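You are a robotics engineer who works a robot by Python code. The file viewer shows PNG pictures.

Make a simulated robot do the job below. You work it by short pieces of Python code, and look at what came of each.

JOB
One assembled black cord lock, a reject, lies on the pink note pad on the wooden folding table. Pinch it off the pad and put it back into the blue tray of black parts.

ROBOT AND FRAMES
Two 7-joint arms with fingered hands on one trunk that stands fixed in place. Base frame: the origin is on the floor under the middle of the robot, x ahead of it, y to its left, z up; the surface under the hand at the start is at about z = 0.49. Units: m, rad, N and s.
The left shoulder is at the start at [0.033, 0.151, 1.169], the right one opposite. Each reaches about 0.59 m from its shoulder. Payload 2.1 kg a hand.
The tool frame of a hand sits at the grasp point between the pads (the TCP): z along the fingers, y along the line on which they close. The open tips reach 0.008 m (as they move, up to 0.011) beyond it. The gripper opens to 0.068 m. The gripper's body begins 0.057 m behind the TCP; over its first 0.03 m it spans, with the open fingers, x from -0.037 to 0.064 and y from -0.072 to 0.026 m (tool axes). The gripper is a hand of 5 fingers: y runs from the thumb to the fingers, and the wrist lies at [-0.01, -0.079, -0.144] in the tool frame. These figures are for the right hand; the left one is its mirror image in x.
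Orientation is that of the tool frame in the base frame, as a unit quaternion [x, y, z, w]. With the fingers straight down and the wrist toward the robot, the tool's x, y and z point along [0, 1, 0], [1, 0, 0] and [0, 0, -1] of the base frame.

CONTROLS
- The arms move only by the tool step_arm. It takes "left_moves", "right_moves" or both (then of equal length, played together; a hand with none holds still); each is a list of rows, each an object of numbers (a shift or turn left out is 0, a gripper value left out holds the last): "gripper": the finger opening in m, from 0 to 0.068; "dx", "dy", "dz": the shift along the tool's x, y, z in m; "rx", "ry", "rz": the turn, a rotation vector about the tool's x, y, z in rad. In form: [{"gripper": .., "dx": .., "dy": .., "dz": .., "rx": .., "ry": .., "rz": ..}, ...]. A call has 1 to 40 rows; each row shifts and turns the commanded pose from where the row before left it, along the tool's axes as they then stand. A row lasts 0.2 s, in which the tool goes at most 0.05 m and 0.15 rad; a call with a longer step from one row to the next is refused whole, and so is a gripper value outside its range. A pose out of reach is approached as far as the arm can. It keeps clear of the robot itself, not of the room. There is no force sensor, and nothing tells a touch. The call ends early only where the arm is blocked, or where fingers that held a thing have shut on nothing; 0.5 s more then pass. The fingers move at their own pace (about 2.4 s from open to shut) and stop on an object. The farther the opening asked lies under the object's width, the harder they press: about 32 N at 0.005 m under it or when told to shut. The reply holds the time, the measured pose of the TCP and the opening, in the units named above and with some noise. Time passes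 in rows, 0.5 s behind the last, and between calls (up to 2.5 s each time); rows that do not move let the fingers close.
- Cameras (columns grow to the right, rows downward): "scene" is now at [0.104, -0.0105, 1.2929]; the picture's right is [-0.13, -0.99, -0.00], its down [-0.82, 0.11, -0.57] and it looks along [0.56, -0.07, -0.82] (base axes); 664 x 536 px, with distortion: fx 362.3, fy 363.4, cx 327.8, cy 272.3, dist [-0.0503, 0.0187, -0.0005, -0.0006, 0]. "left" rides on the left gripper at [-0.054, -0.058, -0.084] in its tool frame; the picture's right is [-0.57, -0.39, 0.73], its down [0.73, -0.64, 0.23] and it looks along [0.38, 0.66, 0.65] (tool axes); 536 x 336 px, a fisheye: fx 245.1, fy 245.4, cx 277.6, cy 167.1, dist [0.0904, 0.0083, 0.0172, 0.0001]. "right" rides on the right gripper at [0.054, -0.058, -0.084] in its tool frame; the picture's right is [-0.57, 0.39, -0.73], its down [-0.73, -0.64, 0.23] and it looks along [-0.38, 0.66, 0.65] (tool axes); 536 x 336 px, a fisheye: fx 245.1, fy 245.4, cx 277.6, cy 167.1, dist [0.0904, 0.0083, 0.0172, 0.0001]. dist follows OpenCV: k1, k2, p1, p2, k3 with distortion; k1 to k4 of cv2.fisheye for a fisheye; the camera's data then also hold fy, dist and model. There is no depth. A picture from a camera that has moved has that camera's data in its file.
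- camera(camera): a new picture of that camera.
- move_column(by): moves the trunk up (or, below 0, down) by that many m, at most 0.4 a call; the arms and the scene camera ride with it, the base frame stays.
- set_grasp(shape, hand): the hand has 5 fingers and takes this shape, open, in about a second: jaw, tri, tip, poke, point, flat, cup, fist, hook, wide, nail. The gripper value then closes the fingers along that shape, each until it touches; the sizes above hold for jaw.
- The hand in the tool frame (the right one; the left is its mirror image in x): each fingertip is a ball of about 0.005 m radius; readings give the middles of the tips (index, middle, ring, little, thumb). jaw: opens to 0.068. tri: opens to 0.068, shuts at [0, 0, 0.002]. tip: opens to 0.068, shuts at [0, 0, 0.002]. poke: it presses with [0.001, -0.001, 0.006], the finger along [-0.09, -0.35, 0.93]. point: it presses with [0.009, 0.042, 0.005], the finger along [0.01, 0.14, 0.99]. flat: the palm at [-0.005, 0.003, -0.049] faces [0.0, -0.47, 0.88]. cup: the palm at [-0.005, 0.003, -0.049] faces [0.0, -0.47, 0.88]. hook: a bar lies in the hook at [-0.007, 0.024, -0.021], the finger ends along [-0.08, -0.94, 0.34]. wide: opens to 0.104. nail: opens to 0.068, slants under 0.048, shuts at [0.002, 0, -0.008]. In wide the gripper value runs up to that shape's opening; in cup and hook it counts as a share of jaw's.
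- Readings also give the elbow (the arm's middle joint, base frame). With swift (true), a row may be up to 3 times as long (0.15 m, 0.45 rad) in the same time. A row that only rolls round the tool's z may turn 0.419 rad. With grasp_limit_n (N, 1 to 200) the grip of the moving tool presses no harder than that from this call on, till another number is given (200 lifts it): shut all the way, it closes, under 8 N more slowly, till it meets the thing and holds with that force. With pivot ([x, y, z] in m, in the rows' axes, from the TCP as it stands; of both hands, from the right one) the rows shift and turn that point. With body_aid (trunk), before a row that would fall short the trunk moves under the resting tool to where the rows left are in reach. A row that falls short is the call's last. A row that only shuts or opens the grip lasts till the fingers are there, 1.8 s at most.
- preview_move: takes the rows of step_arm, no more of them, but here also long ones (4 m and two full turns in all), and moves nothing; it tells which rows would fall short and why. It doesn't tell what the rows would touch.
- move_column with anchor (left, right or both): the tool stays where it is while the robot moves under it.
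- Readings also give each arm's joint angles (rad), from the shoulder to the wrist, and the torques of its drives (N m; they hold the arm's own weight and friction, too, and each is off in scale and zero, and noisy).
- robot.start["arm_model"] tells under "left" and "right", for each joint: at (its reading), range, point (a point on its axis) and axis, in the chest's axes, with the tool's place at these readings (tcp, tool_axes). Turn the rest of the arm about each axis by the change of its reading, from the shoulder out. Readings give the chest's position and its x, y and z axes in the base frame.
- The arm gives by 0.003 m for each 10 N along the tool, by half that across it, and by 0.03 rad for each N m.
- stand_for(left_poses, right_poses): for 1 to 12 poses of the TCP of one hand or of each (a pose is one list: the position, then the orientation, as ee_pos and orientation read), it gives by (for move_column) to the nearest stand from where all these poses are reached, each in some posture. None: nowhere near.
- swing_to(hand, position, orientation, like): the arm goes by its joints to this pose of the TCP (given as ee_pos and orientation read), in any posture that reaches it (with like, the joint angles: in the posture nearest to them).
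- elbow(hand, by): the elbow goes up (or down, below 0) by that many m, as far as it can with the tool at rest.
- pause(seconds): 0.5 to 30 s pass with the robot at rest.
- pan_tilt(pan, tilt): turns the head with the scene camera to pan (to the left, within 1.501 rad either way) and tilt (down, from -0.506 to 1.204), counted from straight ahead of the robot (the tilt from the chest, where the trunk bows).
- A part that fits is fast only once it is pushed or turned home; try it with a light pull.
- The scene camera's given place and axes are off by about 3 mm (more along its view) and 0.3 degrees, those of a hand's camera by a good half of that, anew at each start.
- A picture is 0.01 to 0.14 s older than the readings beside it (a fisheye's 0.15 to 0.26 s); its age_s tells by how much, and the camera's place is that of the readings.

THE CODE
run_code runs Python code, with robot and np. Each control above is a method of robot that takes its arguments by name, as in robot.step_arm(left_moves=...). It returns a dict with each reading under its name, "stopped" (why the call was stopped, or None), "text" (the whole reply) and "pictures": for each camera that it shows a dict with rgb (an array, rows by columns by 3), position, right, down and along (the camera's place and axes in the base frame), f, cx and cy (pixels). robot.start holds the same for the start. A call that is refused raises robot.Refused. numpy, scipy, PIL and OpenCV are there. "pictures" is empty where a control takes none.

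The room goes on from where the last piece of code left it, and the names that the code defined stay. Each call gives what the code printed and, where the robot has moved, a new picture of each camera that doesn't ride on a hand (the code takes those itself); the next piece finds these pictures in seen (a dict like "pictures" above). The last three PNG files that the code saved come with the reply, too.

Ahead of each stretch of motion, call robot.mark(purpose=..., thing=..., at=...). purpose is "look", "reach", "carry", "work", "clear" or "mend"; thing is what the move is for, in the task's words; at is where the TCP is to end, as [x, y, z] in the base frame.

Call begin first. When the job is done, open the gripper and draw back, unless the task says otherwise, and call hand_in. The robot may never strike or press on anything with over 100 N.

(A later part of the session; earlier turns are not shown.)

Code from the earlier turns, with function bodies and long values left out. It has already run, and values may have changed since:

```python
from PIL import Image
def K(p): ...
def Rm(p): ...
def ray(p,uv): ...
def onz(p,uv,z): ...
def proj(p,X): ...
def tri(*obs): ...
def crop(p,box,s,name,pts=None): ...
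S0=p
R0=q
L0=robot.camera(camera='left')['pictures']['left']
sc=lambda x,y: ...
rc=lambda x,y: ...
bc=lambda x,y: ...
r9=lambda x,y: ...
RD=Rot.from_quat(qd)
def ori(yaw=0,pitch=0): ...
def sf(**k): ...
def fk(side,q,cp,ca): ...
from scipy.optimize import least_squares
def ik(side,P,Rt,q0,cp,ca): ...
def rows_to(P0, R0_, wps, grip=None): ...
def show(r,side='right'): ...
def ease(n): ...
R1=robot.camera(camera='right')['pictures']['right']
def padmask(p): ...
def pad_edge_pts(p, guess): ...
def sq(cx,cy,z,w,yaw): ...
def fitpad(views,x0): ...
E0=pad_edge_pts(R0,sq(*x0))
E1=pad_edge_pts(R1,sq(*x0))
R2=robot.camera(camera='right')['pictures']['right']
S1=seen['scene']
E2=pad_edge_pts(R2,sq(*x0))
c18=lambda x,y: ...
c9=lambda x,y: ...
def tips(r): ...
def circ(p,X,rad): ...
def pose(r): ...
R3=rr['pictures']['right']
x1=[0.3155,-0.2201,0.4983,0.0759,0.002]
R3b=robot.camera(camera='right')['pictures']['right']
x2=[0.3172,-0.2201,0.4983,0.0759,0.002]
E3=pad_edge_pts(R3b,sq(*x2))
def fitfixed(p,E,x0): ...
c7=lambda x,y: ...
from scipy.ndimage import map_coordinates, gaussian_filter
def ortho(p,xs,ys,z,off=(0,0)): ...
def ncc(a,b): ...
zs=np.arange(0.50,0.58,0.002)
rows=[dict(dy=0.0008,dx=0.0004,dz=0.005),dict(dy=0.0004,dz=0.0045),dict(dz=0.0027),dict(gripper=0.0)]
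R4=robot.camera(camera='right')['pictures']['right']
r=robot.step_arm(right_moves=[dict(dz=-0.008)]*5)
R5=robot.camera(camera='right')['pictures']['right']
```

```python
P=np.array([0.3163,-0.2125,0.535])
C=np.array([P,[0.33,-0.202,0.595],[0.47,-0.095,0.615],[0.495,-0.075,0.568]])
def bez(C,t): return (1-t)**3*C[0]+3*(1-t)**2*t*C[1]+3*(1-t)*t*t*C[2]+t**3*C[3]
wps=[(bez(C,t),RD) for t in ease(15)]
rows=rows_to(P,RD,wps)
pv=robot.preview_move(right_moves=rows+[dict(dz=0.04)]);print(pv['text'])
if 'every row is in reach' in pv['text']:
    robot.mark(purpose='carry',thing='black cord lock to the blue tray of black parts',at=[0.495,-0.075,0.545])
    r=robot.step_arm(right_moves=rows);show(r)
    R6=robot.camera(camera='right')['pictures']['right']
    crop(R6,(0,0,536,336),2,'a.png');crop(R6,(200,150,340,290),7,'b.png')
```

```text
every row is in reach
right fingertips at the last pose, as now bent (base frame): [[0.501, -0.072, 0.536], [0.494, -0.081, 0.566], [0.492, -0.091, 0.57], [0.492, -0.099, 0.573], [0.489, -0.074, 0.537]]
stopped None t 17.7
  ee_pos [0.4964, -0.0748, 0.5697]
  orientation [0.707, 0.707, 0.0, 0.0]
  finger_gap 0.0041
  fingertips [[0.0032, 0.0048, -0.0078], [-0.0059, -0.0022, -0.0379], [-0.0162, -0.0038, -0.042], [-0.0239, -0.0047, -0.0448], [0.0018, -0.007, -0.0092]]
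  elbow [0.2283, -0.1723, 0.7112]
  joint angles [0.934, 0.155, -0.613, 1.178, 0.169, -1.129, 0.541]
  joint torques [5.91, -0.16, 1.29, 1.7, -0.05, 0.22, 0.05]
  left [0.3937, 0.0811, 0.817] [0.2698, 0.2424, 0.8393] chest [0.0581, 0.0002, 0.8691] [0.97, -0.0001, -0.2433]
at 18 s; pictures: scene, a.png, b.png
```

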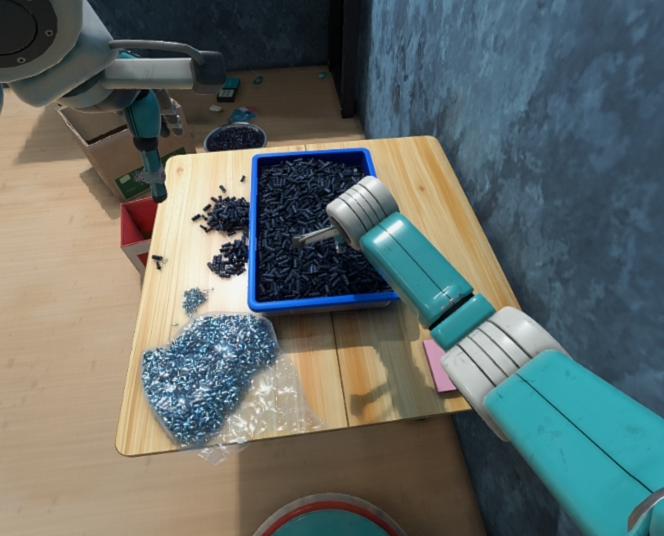

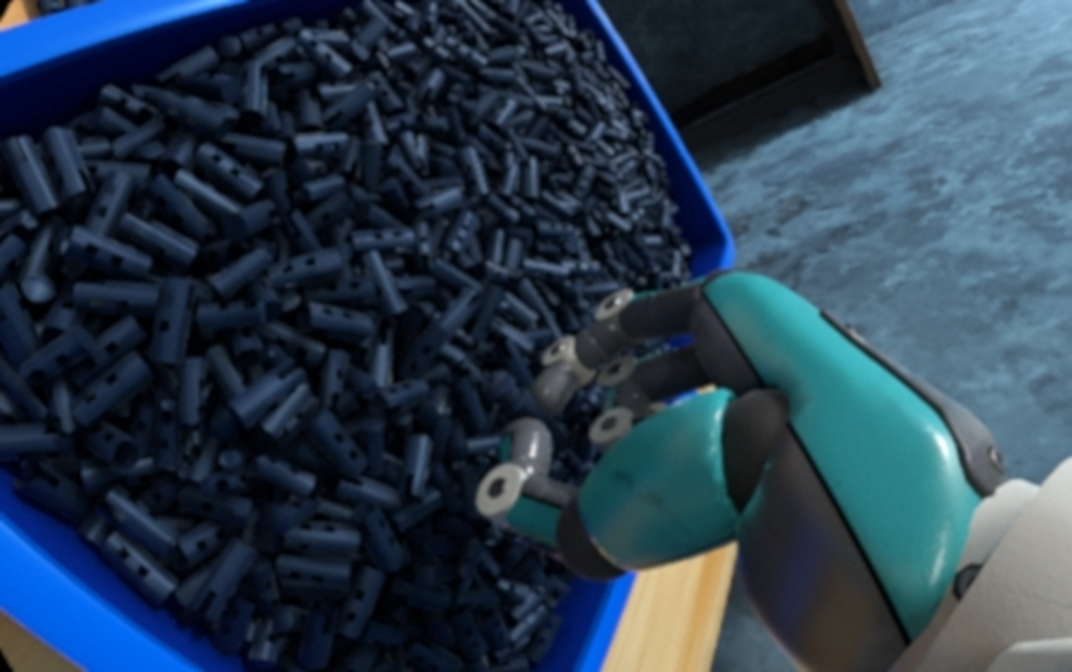

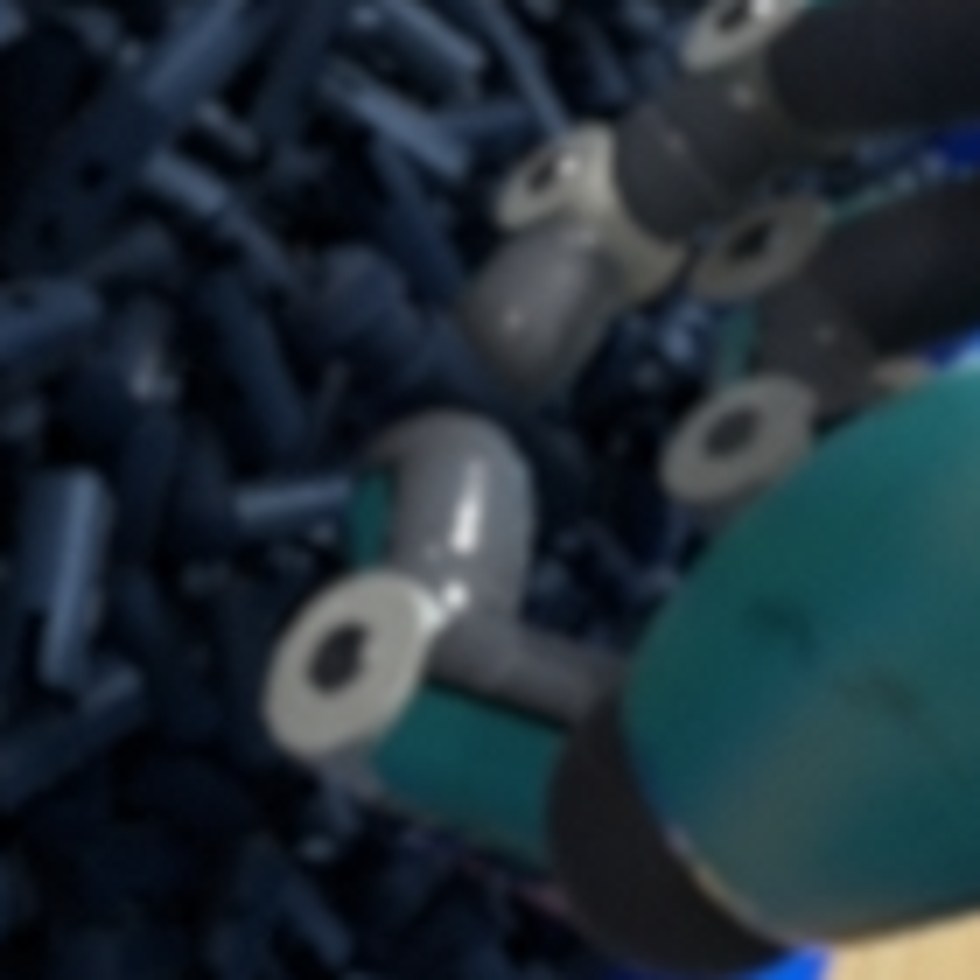

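```python
zs=np.arange(0.51,0.565,0.001)
for cx,cy in ((0.47,-0.07),(0.48,-0.055),(0.495,-0.07),(0.495,-0.05),(0.51,-0.06),(0.5,-0.03)):
    xs=np.arange(cx-.018,cx+.018,.001);ys=np.arange(cy-.018,cy+.018,.001);o=[]
    for A,off in ((R0,(0,0)),(R1,(0,0)),(S1,(0.002,0.008))):
        best=(-1,)
        for z in zs:
            b=ortho(R6,xs,ys,z)
            v=ncc(ortho(A,xs,ys,z,off),b)
            if v>best[0]:best=(round(v,2),round(z,3))
        o.append(best)
    print(cx,cy,np.array(o).tolist())
def bright(p):
    q=dict(p);q['rgb']=(255*(p['rgb']/255.)**0.55).astype(np.uint8);return q
crop(bright(R6),(150,140,340,300),6,'a.png',proj(R6,[[0.495,-0.073,z] for z in (0.576,0.56,0.55,0.54,0.53)]))
```

```text
0.47 -0.07 [[0.36, 0.544], [0.45, 0.546], [0.68, 0.538]]
0.48 -0.055 [[0.65, 0.544], [0.69, 0.548], [0.86, 0.538]]
0.495 -0.07 [[0.37, 0.545], [0.42, 0.546], [0.63, 0.539]]
0.495 -0.05 [[0.62, 0.545], [0.76, 0.549], [0.89, 0.538]]
0.51 -0.06 [[0.36, 0.548], [0.55, 0.551], [0.81, 0.538]]
0.5 -0.03 [[0.57, 0.547], [0.71, 0.553], [0.87, 0.537]]
at 18 s; pictures: a.png
```

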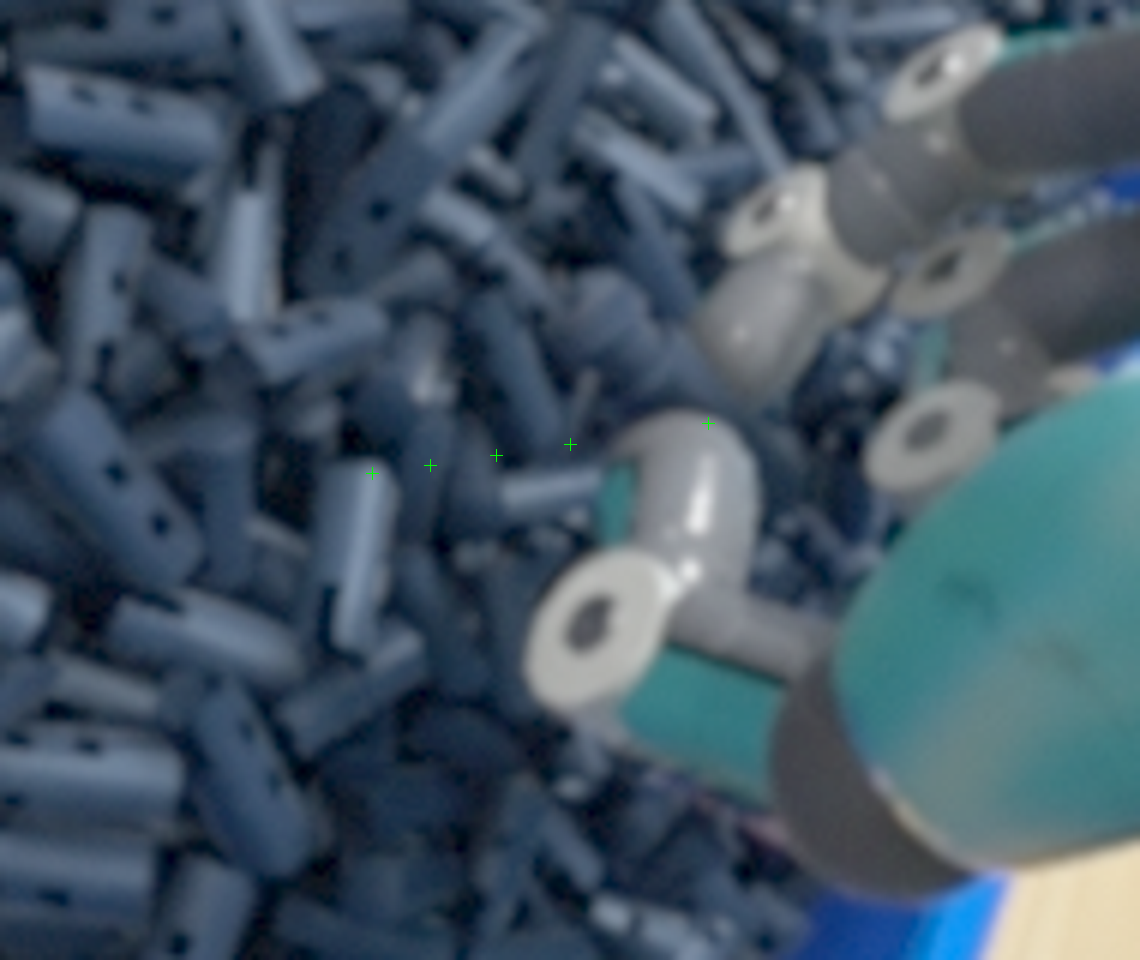

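```python
robot.mark(purpose='carry',thing='black cord lock to the blue tray of black parts',at=[0.495,-0.075,0.542])
r=robot.step_arm(right_moves=[dict(dz=d) for d in (0.006,0.008,0.006,0.004)]);show(r)
R7=robot.camera(camera='right')['pictures']['right']
print(R6['position'],R7['position'])
for cx,cy in ((0.47,-0.05),(0.48,-0.045),(0.495,-0.045),(0.51,-0.045),(0.5,-0.03)):
    xs=np.arange(cx-.016,cx+.016,.001);ys=np.arange(cy-.016,cy+.016,.001);o=[]
    for A,off in ((R6,(0,0)),(R1,(0,0)),(S1,(0.002,0.008))):
        v=[ncc(ortho(A,xs,ys,z,off),ortho(R7,xs,ys,z)) for z in zs];o.append((round(max(v),2),round(zs[np.argmax(v)],3)))
    print(cx,cy,np.array(o).tolist())
crop(bright(R7),(150,140,340,300),6,'a.png')
```

```text
stopped None t 18.8
  ee_pos [0.4965, -0.0767, 0.5425]
  orientation [0.707, 0.707, 0.0, 0.0]
  finger_gap 0.0041
  fingertips [[0.0032, 0.0048, -0.0078], [-0.0059, -0.0022, -0.0379], [-0.0162, -0.0038, -0.042], [-0.0239, -0.0047, -0.0448], [0.0018, -0.007, -0.0092]]
  elbow [0.2267, -0.1648, 0.7111]
  joint angles [0.923, 0.129, -0.621, 1.058, 0.148, -1.014, 0.543]
  joint torques [6.39, -0.7, 0.97, 1.48, -0.08, 0.26, 0.08]
  left [0.3937, 0.0812, 0.817] [0.2698, 0.2424, 0.8393] chest [0.0581, 0.0002, 0.8691] [0.97, -0.0001, -0.2433]
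[ 0.4383 -0.0217  0.6524] [ 0.4388 -0.0207  0.6276]
0.47 -0.05 [[0.68, 0.522], [0.63, 0.542], [0.48, 0.536]]
0.48 -0.045 [[0.68, 0.522], [0.63, 0.541], [0.5, 0.537]]
0.495 -0.045 [[0.66, 0.516], [0.53, 0.538], [0.48, 0.531]]
0.51 -0.045 [[0.69, 0.524], [0.48, 0.546], [0.71, 0.526]]
0.5 -0.03 [[0.58, 0.536], [0.43, 0.541], [0.52, 0.538]]
at 19 s; pictures: scene, a.png
```

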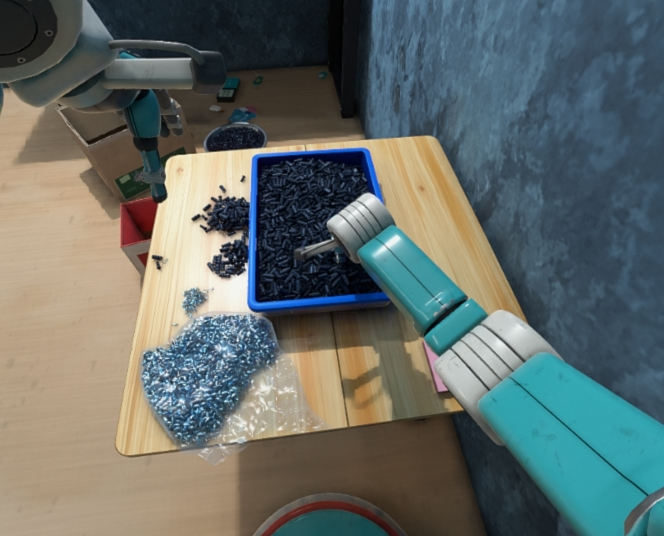

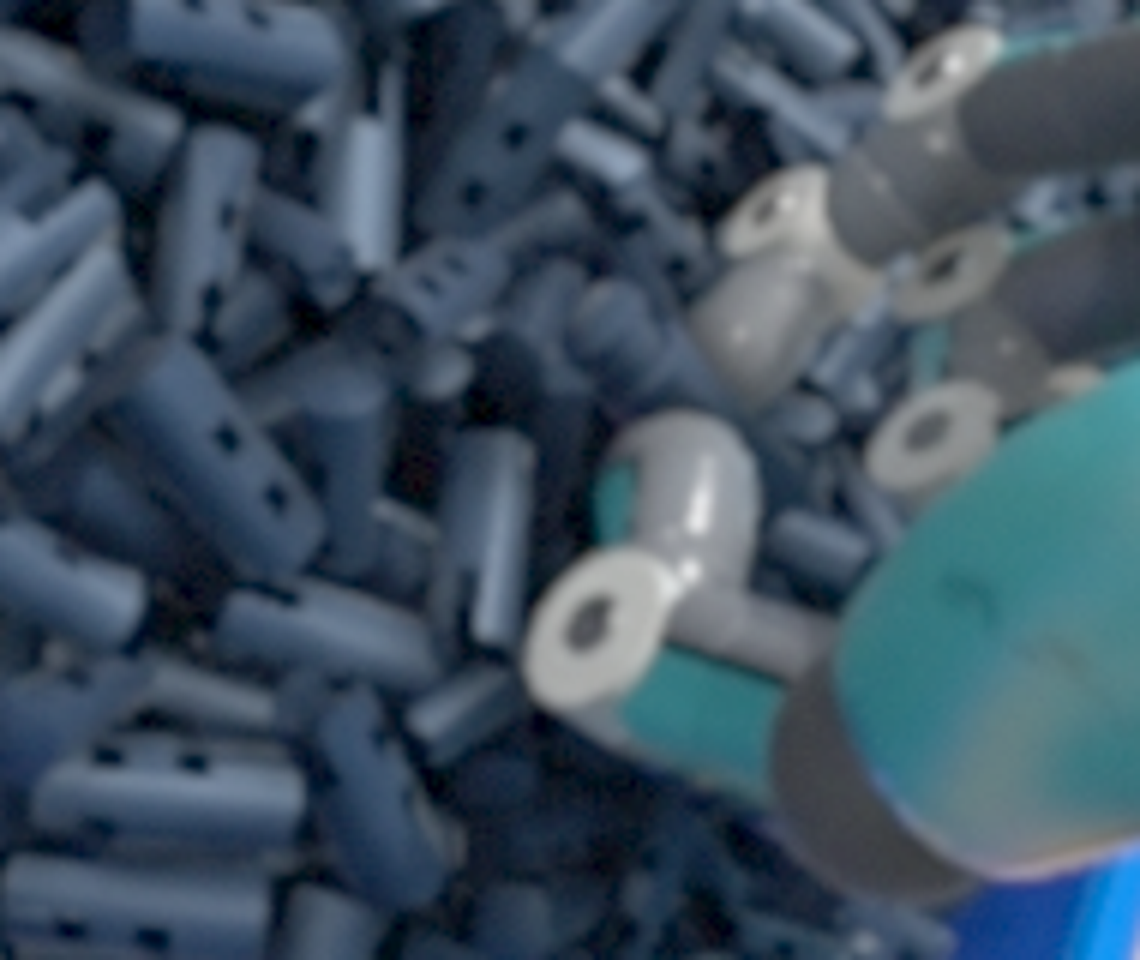

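```python
c6=lambda x,y:(150+x/6-.5,140+y/6-.5)
A=dict(R6);B=dict(R7)
A['position']=np.array([0.4384,-0.0214,0.6522]);B['position']=np.array([0.4384,-0.0214,0.6278])
for a,b in (((117,472),(227,437)),((160,524),(275,496)),((380,207),(517,133)),((350,648),(495,645)),((360,465),(495,432)),((255,320),(372,268)),((430,200),(567,135)),((88,745),(193,762))):
    print(tri((A,c6(*a)),(B,c6(*b))),tri((R6,c6(*a)),(R7,c6(*b))))
```

```text
(array([ 0.4827, -0.0563,  0.5166]), [0.0006, 0.0006]) (array([ 0.4839, -0.0569,  0.5137]), [0.0012, 0.0012])
(array([ 0.4824, -0.0632,  0.5152]), [0.0006, 0.0006]) (array([ 0.4839, -0.0643,  0.5112]), [0.0012, 0.0012])
(array([ 0.5175, -0.0565,  0.5278]), [0.0008, 0.0008]) (array([ 0.5181, -0.0565,  0.5271]), [0.0014, 0.0014])
(array([ 0.4838, -0.0849,  0.5214]), [0.0002, 0.0002]) (array([ 0.4861, -0.0876,  0.5159]), [0.0007, 0.0007])
(array([ 0.5007, -0.0757,  0.5176]), [0.0005, 0.0005]) (array([ 0.5026, -0.077 ,  0.5143]), [0.0011, 0.0011])
(array([ 0.506 , -0.0583,  0.5129]), [0.0006, 0.0006]) (array([ 0.5069, -0.0585,  0.5115]), [0.0011, 0.0011])
(array([ 0.5257, -0.0619,  0.5232]), [0.0005, 0.0005]) (array([ 0.5267, -0.0621,  0.522 ]), [0.0011, 0.0011])
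(array([ 0.4634, -0.0748,  0.5048]), [0.0002, 0.0002]) (array([ 0.4655, -0.0788,  0.4943]), [0.0006, 0.0006])
at 19 s; pictures: none, as the robot has not moved
```

```python
R7b=robot.camera(camera='right')['pictures']['right'];L1=robot.camera(camera='left')['pictures']['left']
print(R7b['position'],R7b['age_s'],R7['age_s'],R6['age_s'])
crop(bright(R7b),(150,140,340,300),6,'a.png')
crop(bright(L1),(300,0,536,220),4,'b.png')
zs=np.arange(0.505,0.565,0.001)
for cx,cy in ((0.47,-0.04),(0.48,-0.03),(0.5,-0.03),(0.51,-0.04),(0.48,-0.05)):
    xs=np.arange(cx-.018,cx+.018,.001);ys=np.arange(cy-.018,cy+.018,.001);o=[]
    for A,off in ((L0,(0,0)),(L1,(0,0)),(R0,(0,0)),(R1,(0,0)),(S1,(0.002,0.008))):
      for B in (R6,R7b):
        v=[ncc(ortho(A,xs,ys,z,off),ortho(B,xs,ys,z)) for z in zs];o.append((round(max(v),2),round(zs[np.argmax(v)],3)))
    print(cx,cy,np.array(o).tolist())
# size cue: the loose barrels are as thick and long as the held lock's barrel
for z in (0.52,0.53,0.54):
    print(z,[np.linalg.norm(onz(R7,c6(*a),z)-onz(R7,c6(*b),z)).round(4) for a,b in (((38,800),(303,795)),((222,615),(435,660)),((150,365),(300,560)))])
```

```text
[ 0.4383 -0.021   0.6276] 0.224 0.227 0.219
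0.47 -0.04 [[0.77, 0.547], [0.83, 0.541], [0.17, 0.543], [0.26, 0.528], [0.56, 0.544], [0.56, 0.542], [0.61, 0.551], [0.62, 0.546], [0.81, 0.539], [0.66, 0.537]]
0.48 -0.03 [[0.75, 0.541], [0.84, 0.539], [0.35, 0.543], [0.4, 0.541], [0.52, 0.545], [0.51, 0.542], [0.67, 0.551], [0.61, 0.546], [0.85, 0.54], [0.72, 0.538]]
0.5 -0.03 [[0.84, 0.538], [0.79, 0.541], [0.87, 0.542], [0.68, 0.543], [0.57, 0.547], [0.51, 0.546], [0.71, 0.553], [0.61, 0.547], [0.87, 0.537], [0.58, 0.535]]
0.51 -0.04 [[0.83, 0.535], [0.82, 0.54], [0.89, 0.54], [0.7, 0.541], [0.7, 0.548], [0.61, 0.546], [0.73, 0.551], [0.69, 0.548], [0.9, 0.539], [0.74, 0.532]]
0.48 -0.05 [[0.81, 0.546], [0.81, 0.538], [0.23, 0.554], [0.23, 0.547], [0.67, 0.544], [0.63, 0.542], [0.75, 0.548], [0.71, 0.545], [0.83, 0.539], [0.74, 0.536]]
0.52 [np.float64(0.0216), np.float64(0.0202), np.float64(0.0198)]
0.53 [np.float64(0.0196), np.float64(0.0183), np.float64(0.018)]
0.54 [np.float64(0.0176), np.float64(0.0165), np.float64(0.0161)]
at 21 s; pictures: a.png, b.png
```

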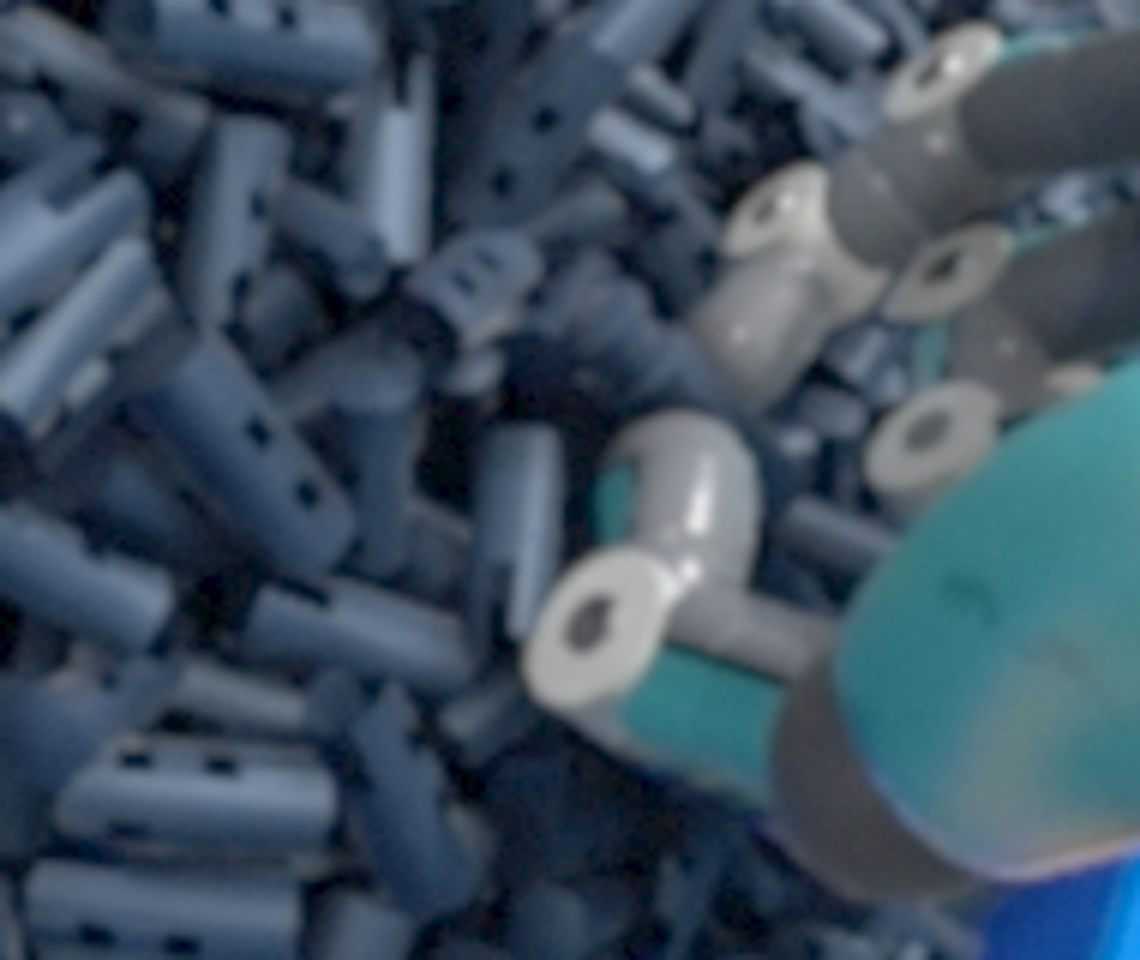

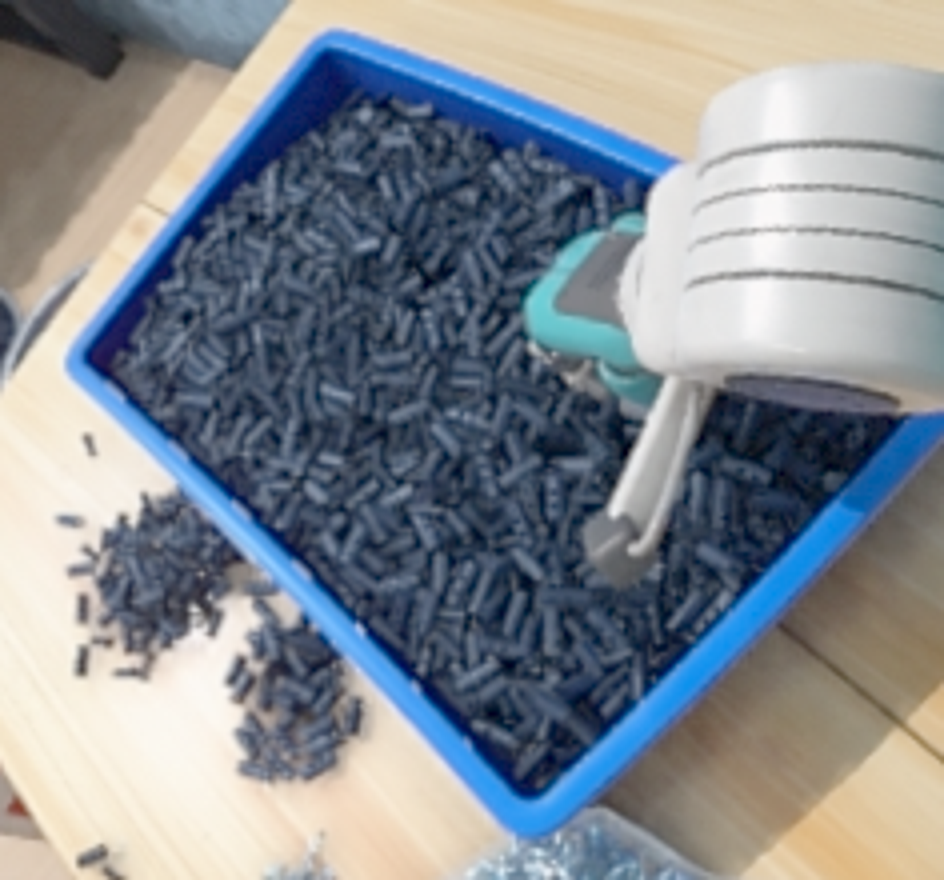

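```python
robot.mark(purpose='carry',thing='black cord lock to the blue tray of black parts',at=[0.496,-0.075,0.539])
r=robot.step_arm(right_moves=[dict(dz=0.003),dict(dz=0.002)]);show(r)
robot.mark(purpose='clear',thing='black cord lock in the blue tray',at=[0.496,-0.075,0.539])
r=robot.step_arm(right_moves=[dict(gripper=0.024)]);show(r)
R8=robot.camera(camera='right')['pictures']['right']
crop(bright(R8),(150,140,340,300),6,'a.png')
```

```text
stopped None t 22.0
  ee_pos [0.4956, -0.0752, 0.5392]
  orientation [0.707, 0.707, 0.0, 0.0]
  finger_gap 0.0041
  fingertips [[0.0032, 0.0048, -0.0078], [-0.0059, -0.0022, -0.0379], [-0.0162, -0.0038, -0.042], [-0.0239, -0.0047, -0.0448], [0.0018, -0.007, -0.0092]]
  elbow [0.2272, -0.1619, 0.7104]
  joint angles [0.918, 0.126, -0.623, 1.042, 0.141, -0.997, 0.546]
  joint torques [5.63, -0.67, 1.01, 1.38, -0.05, 0.22, 0.08]
  left [0.3937, 0.0812, 0.817] [0.2698, 0.2424, 0.8393] chest [0.058, 0.0002, 0.8691] [0.97, -0.0001, -0.2432]
stopped None t 23.1
  ee_pos [0.4955, -0.0752, 0.5392]
  orientation [0.707, 0.707, 0.0, 0.0]
  finger_gap 0.0228
  fingertips [[0.0014, 0.0172, -0.0074], [-0.0058, -0.0019, -0.0313], [-0.0156, -0.0051, -0.037], [-0.0236, -0.0052, -0.041], [0.0007, -0.0174, -0.0076]]
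  elbow [0.2272, -0.1619, 0.7104]
  joint angles [0.918, 0.124, -0.623, 1.044, 0.141, -0.998, 0.546]
  joint torques [6.07, -0.34, 1.04, 1.55, -0.03, 0.21, 0.05]
  left [0.3937, 0.0812, 0.817] [0.2698, 0.2424, 0.8393] chest [0.058, 0.0002, 0.8691] [0.97, -0.0001, -0.2432]
at 23 s; pictures: scene, a.png
```

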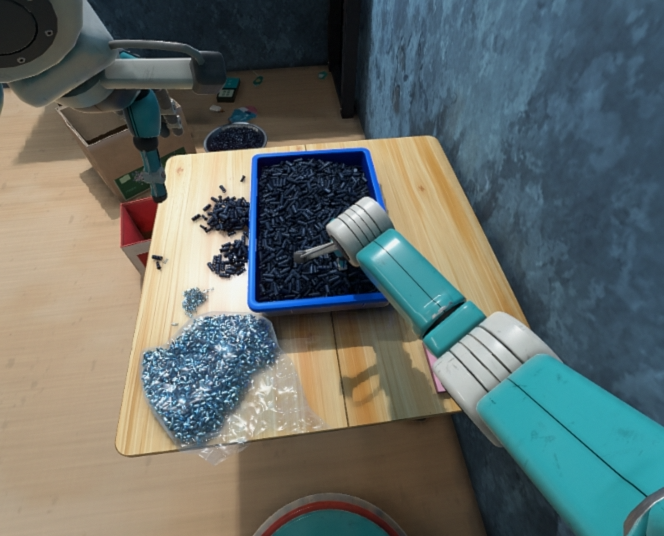

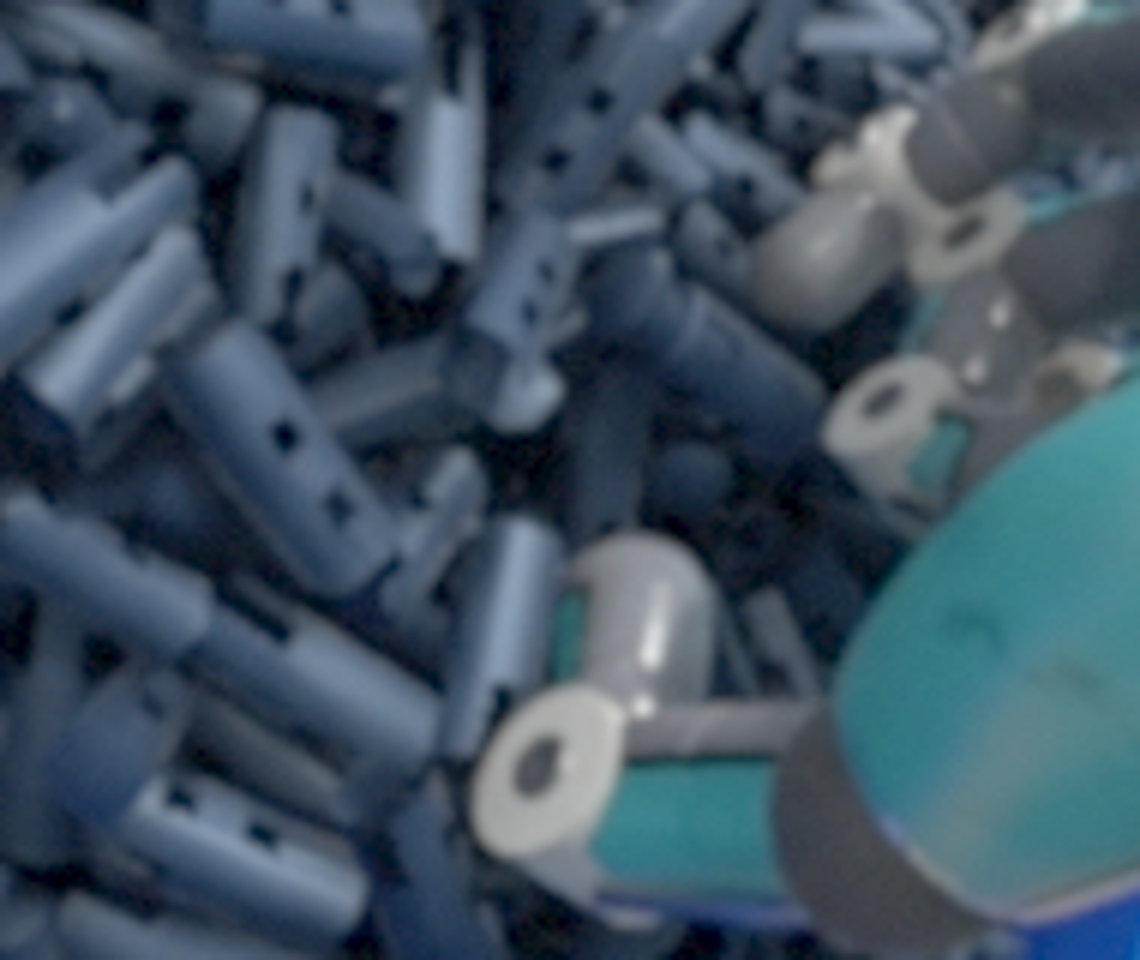

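```python
P=np.array([0.4955,-0.075,0.539])
C=np.array([P,[0.4955,-0.075,0.60],[0.48,-0.09,0.64],[0.44,-0.12,0.66]])
robot.mark(purpose='clear',thing='black cord lock in the blue tray',at=C[3].tolist())
wps=[(bez(C,t),RD) for t in ease(10)]
r=robot.step_arm(right_moves=rows_to(P,RD,wps,grip=[0.024]*3+[0.068]*7));show(r)
```

```text
stopped None t 26.1
  ee_pos [0.4401, -0.1196, 0.6609]
  orientation [0.707, 0.707, 0.0, 0.0]
  finger_gap 0.0677
  fingertips [[0.001, 0.0387, 0.0006], [-0.0058, -0.0019, -0.0313], [-0.0156, -0.0051, -0.037], [-0.0236, -0.0052, -0.041], [0.0007, -0.0386, -0.0012]]
  elbow [0.2094, -0.238, 0.7183]
  joint angles [0.867, 0.45, -0.522, 1.868, 0.375, -1.607, 0.59]
  joint torques [5.7, 0.4, 1.57, 0.94, -0.13, 0.18, 0.08]
  left [0.3937, 0.0808, 0.817] [0.2698, 0.2424, 0.8393] chest [0.0579, -0.0002, 0.8691] [0.97, 0.0, -0.2431]
at 26 s; pictures: scene
```

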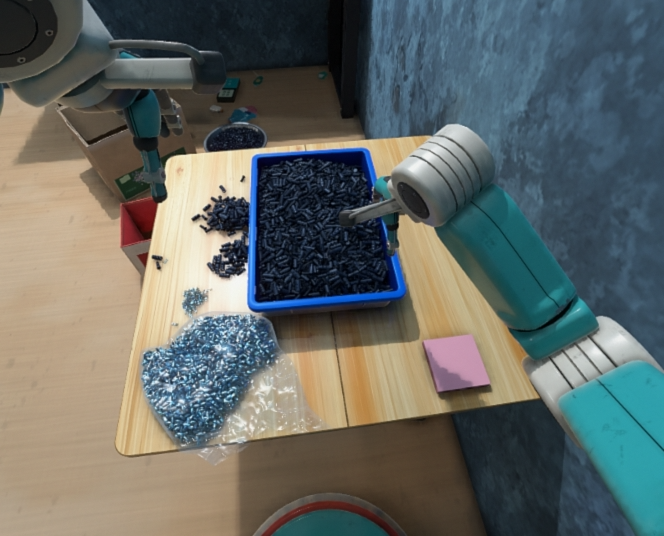

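```python
R9=robot.camera(camera='right')['pictures']['right'];S2=robot.camera(camera='scene')['pictures']['scene']
X=onz(R8,c6(715,360),0.544);print(X)
u=proj(R9,X)[0];ui=u.astype(int)
crop(R9,(0,0,536,336),2,'a.png',np.vstack([[u],proj(R9,sq(*x1))]))
crop(bright(R9),(ui[0]-45,ui[1]-45,ui[0]+45,ui[1]+45),10,'b.png',[u])
Image.fromarray(np.hstack([S1['rgb'][120:470,100:550],S2['rgb'][120:470,100:550]])).resize((1800,700),Image.BICUBIC).save('c.png')
```

```text
[ 0.50023433 -0.07171987  0.544     ]
at 28 s; pictures: a.png, b.png, c.png
```

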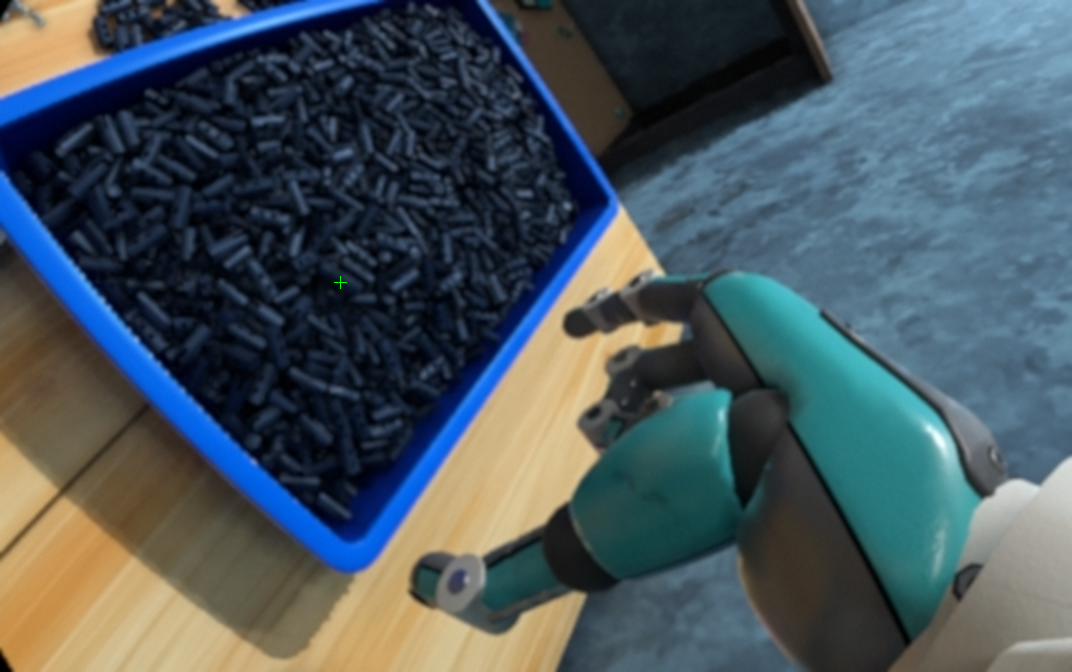

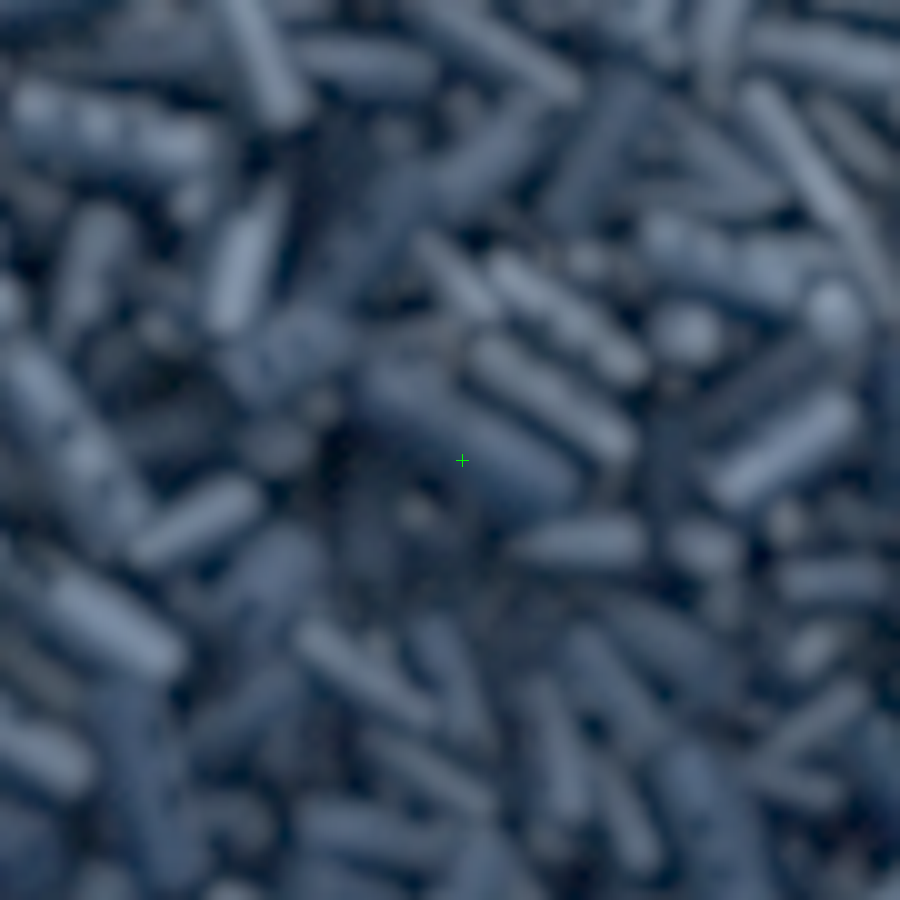

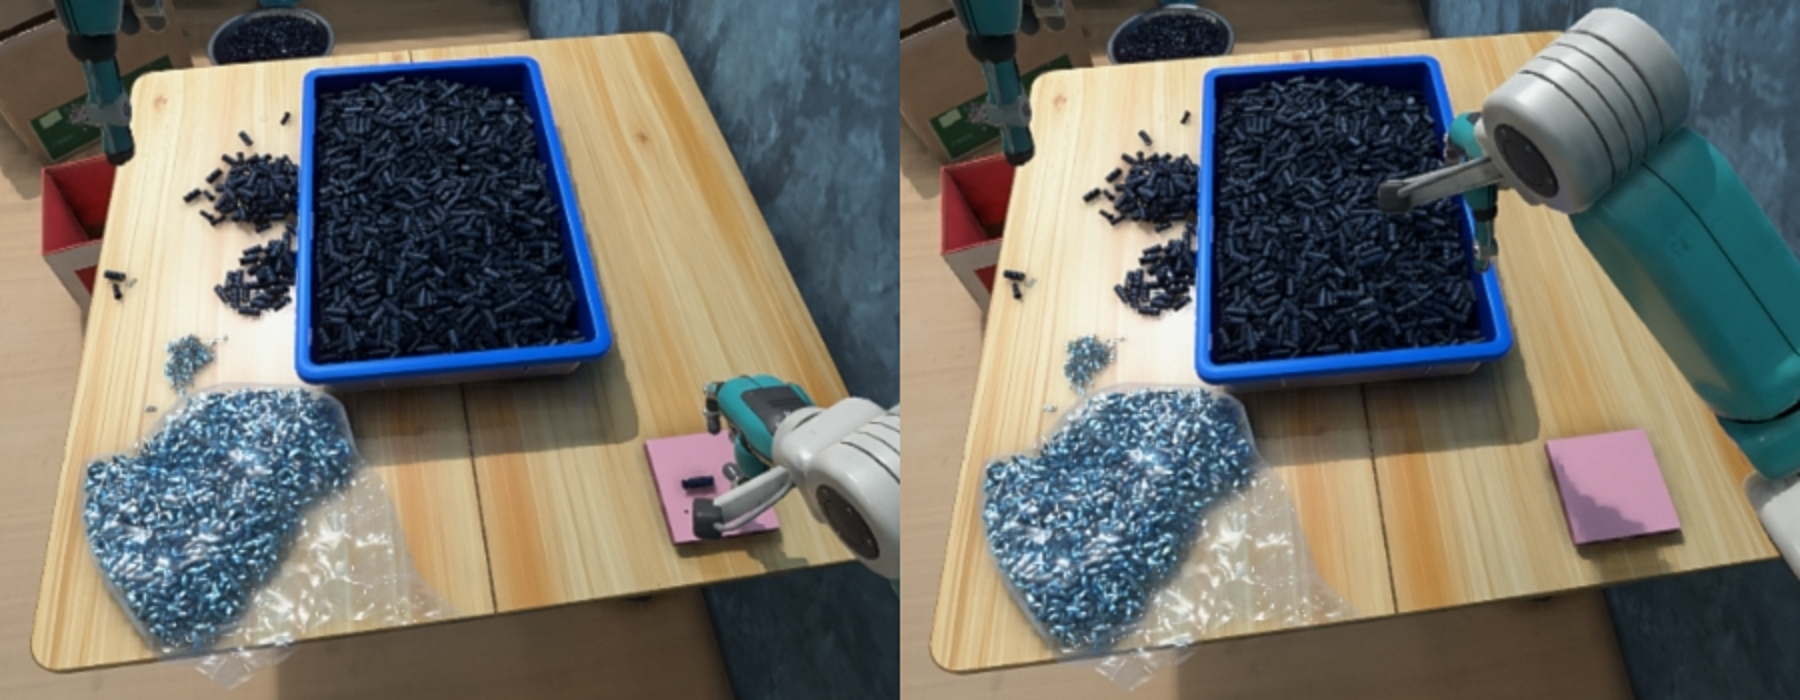

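Request:
hand_in()

```text
Handed in.
```

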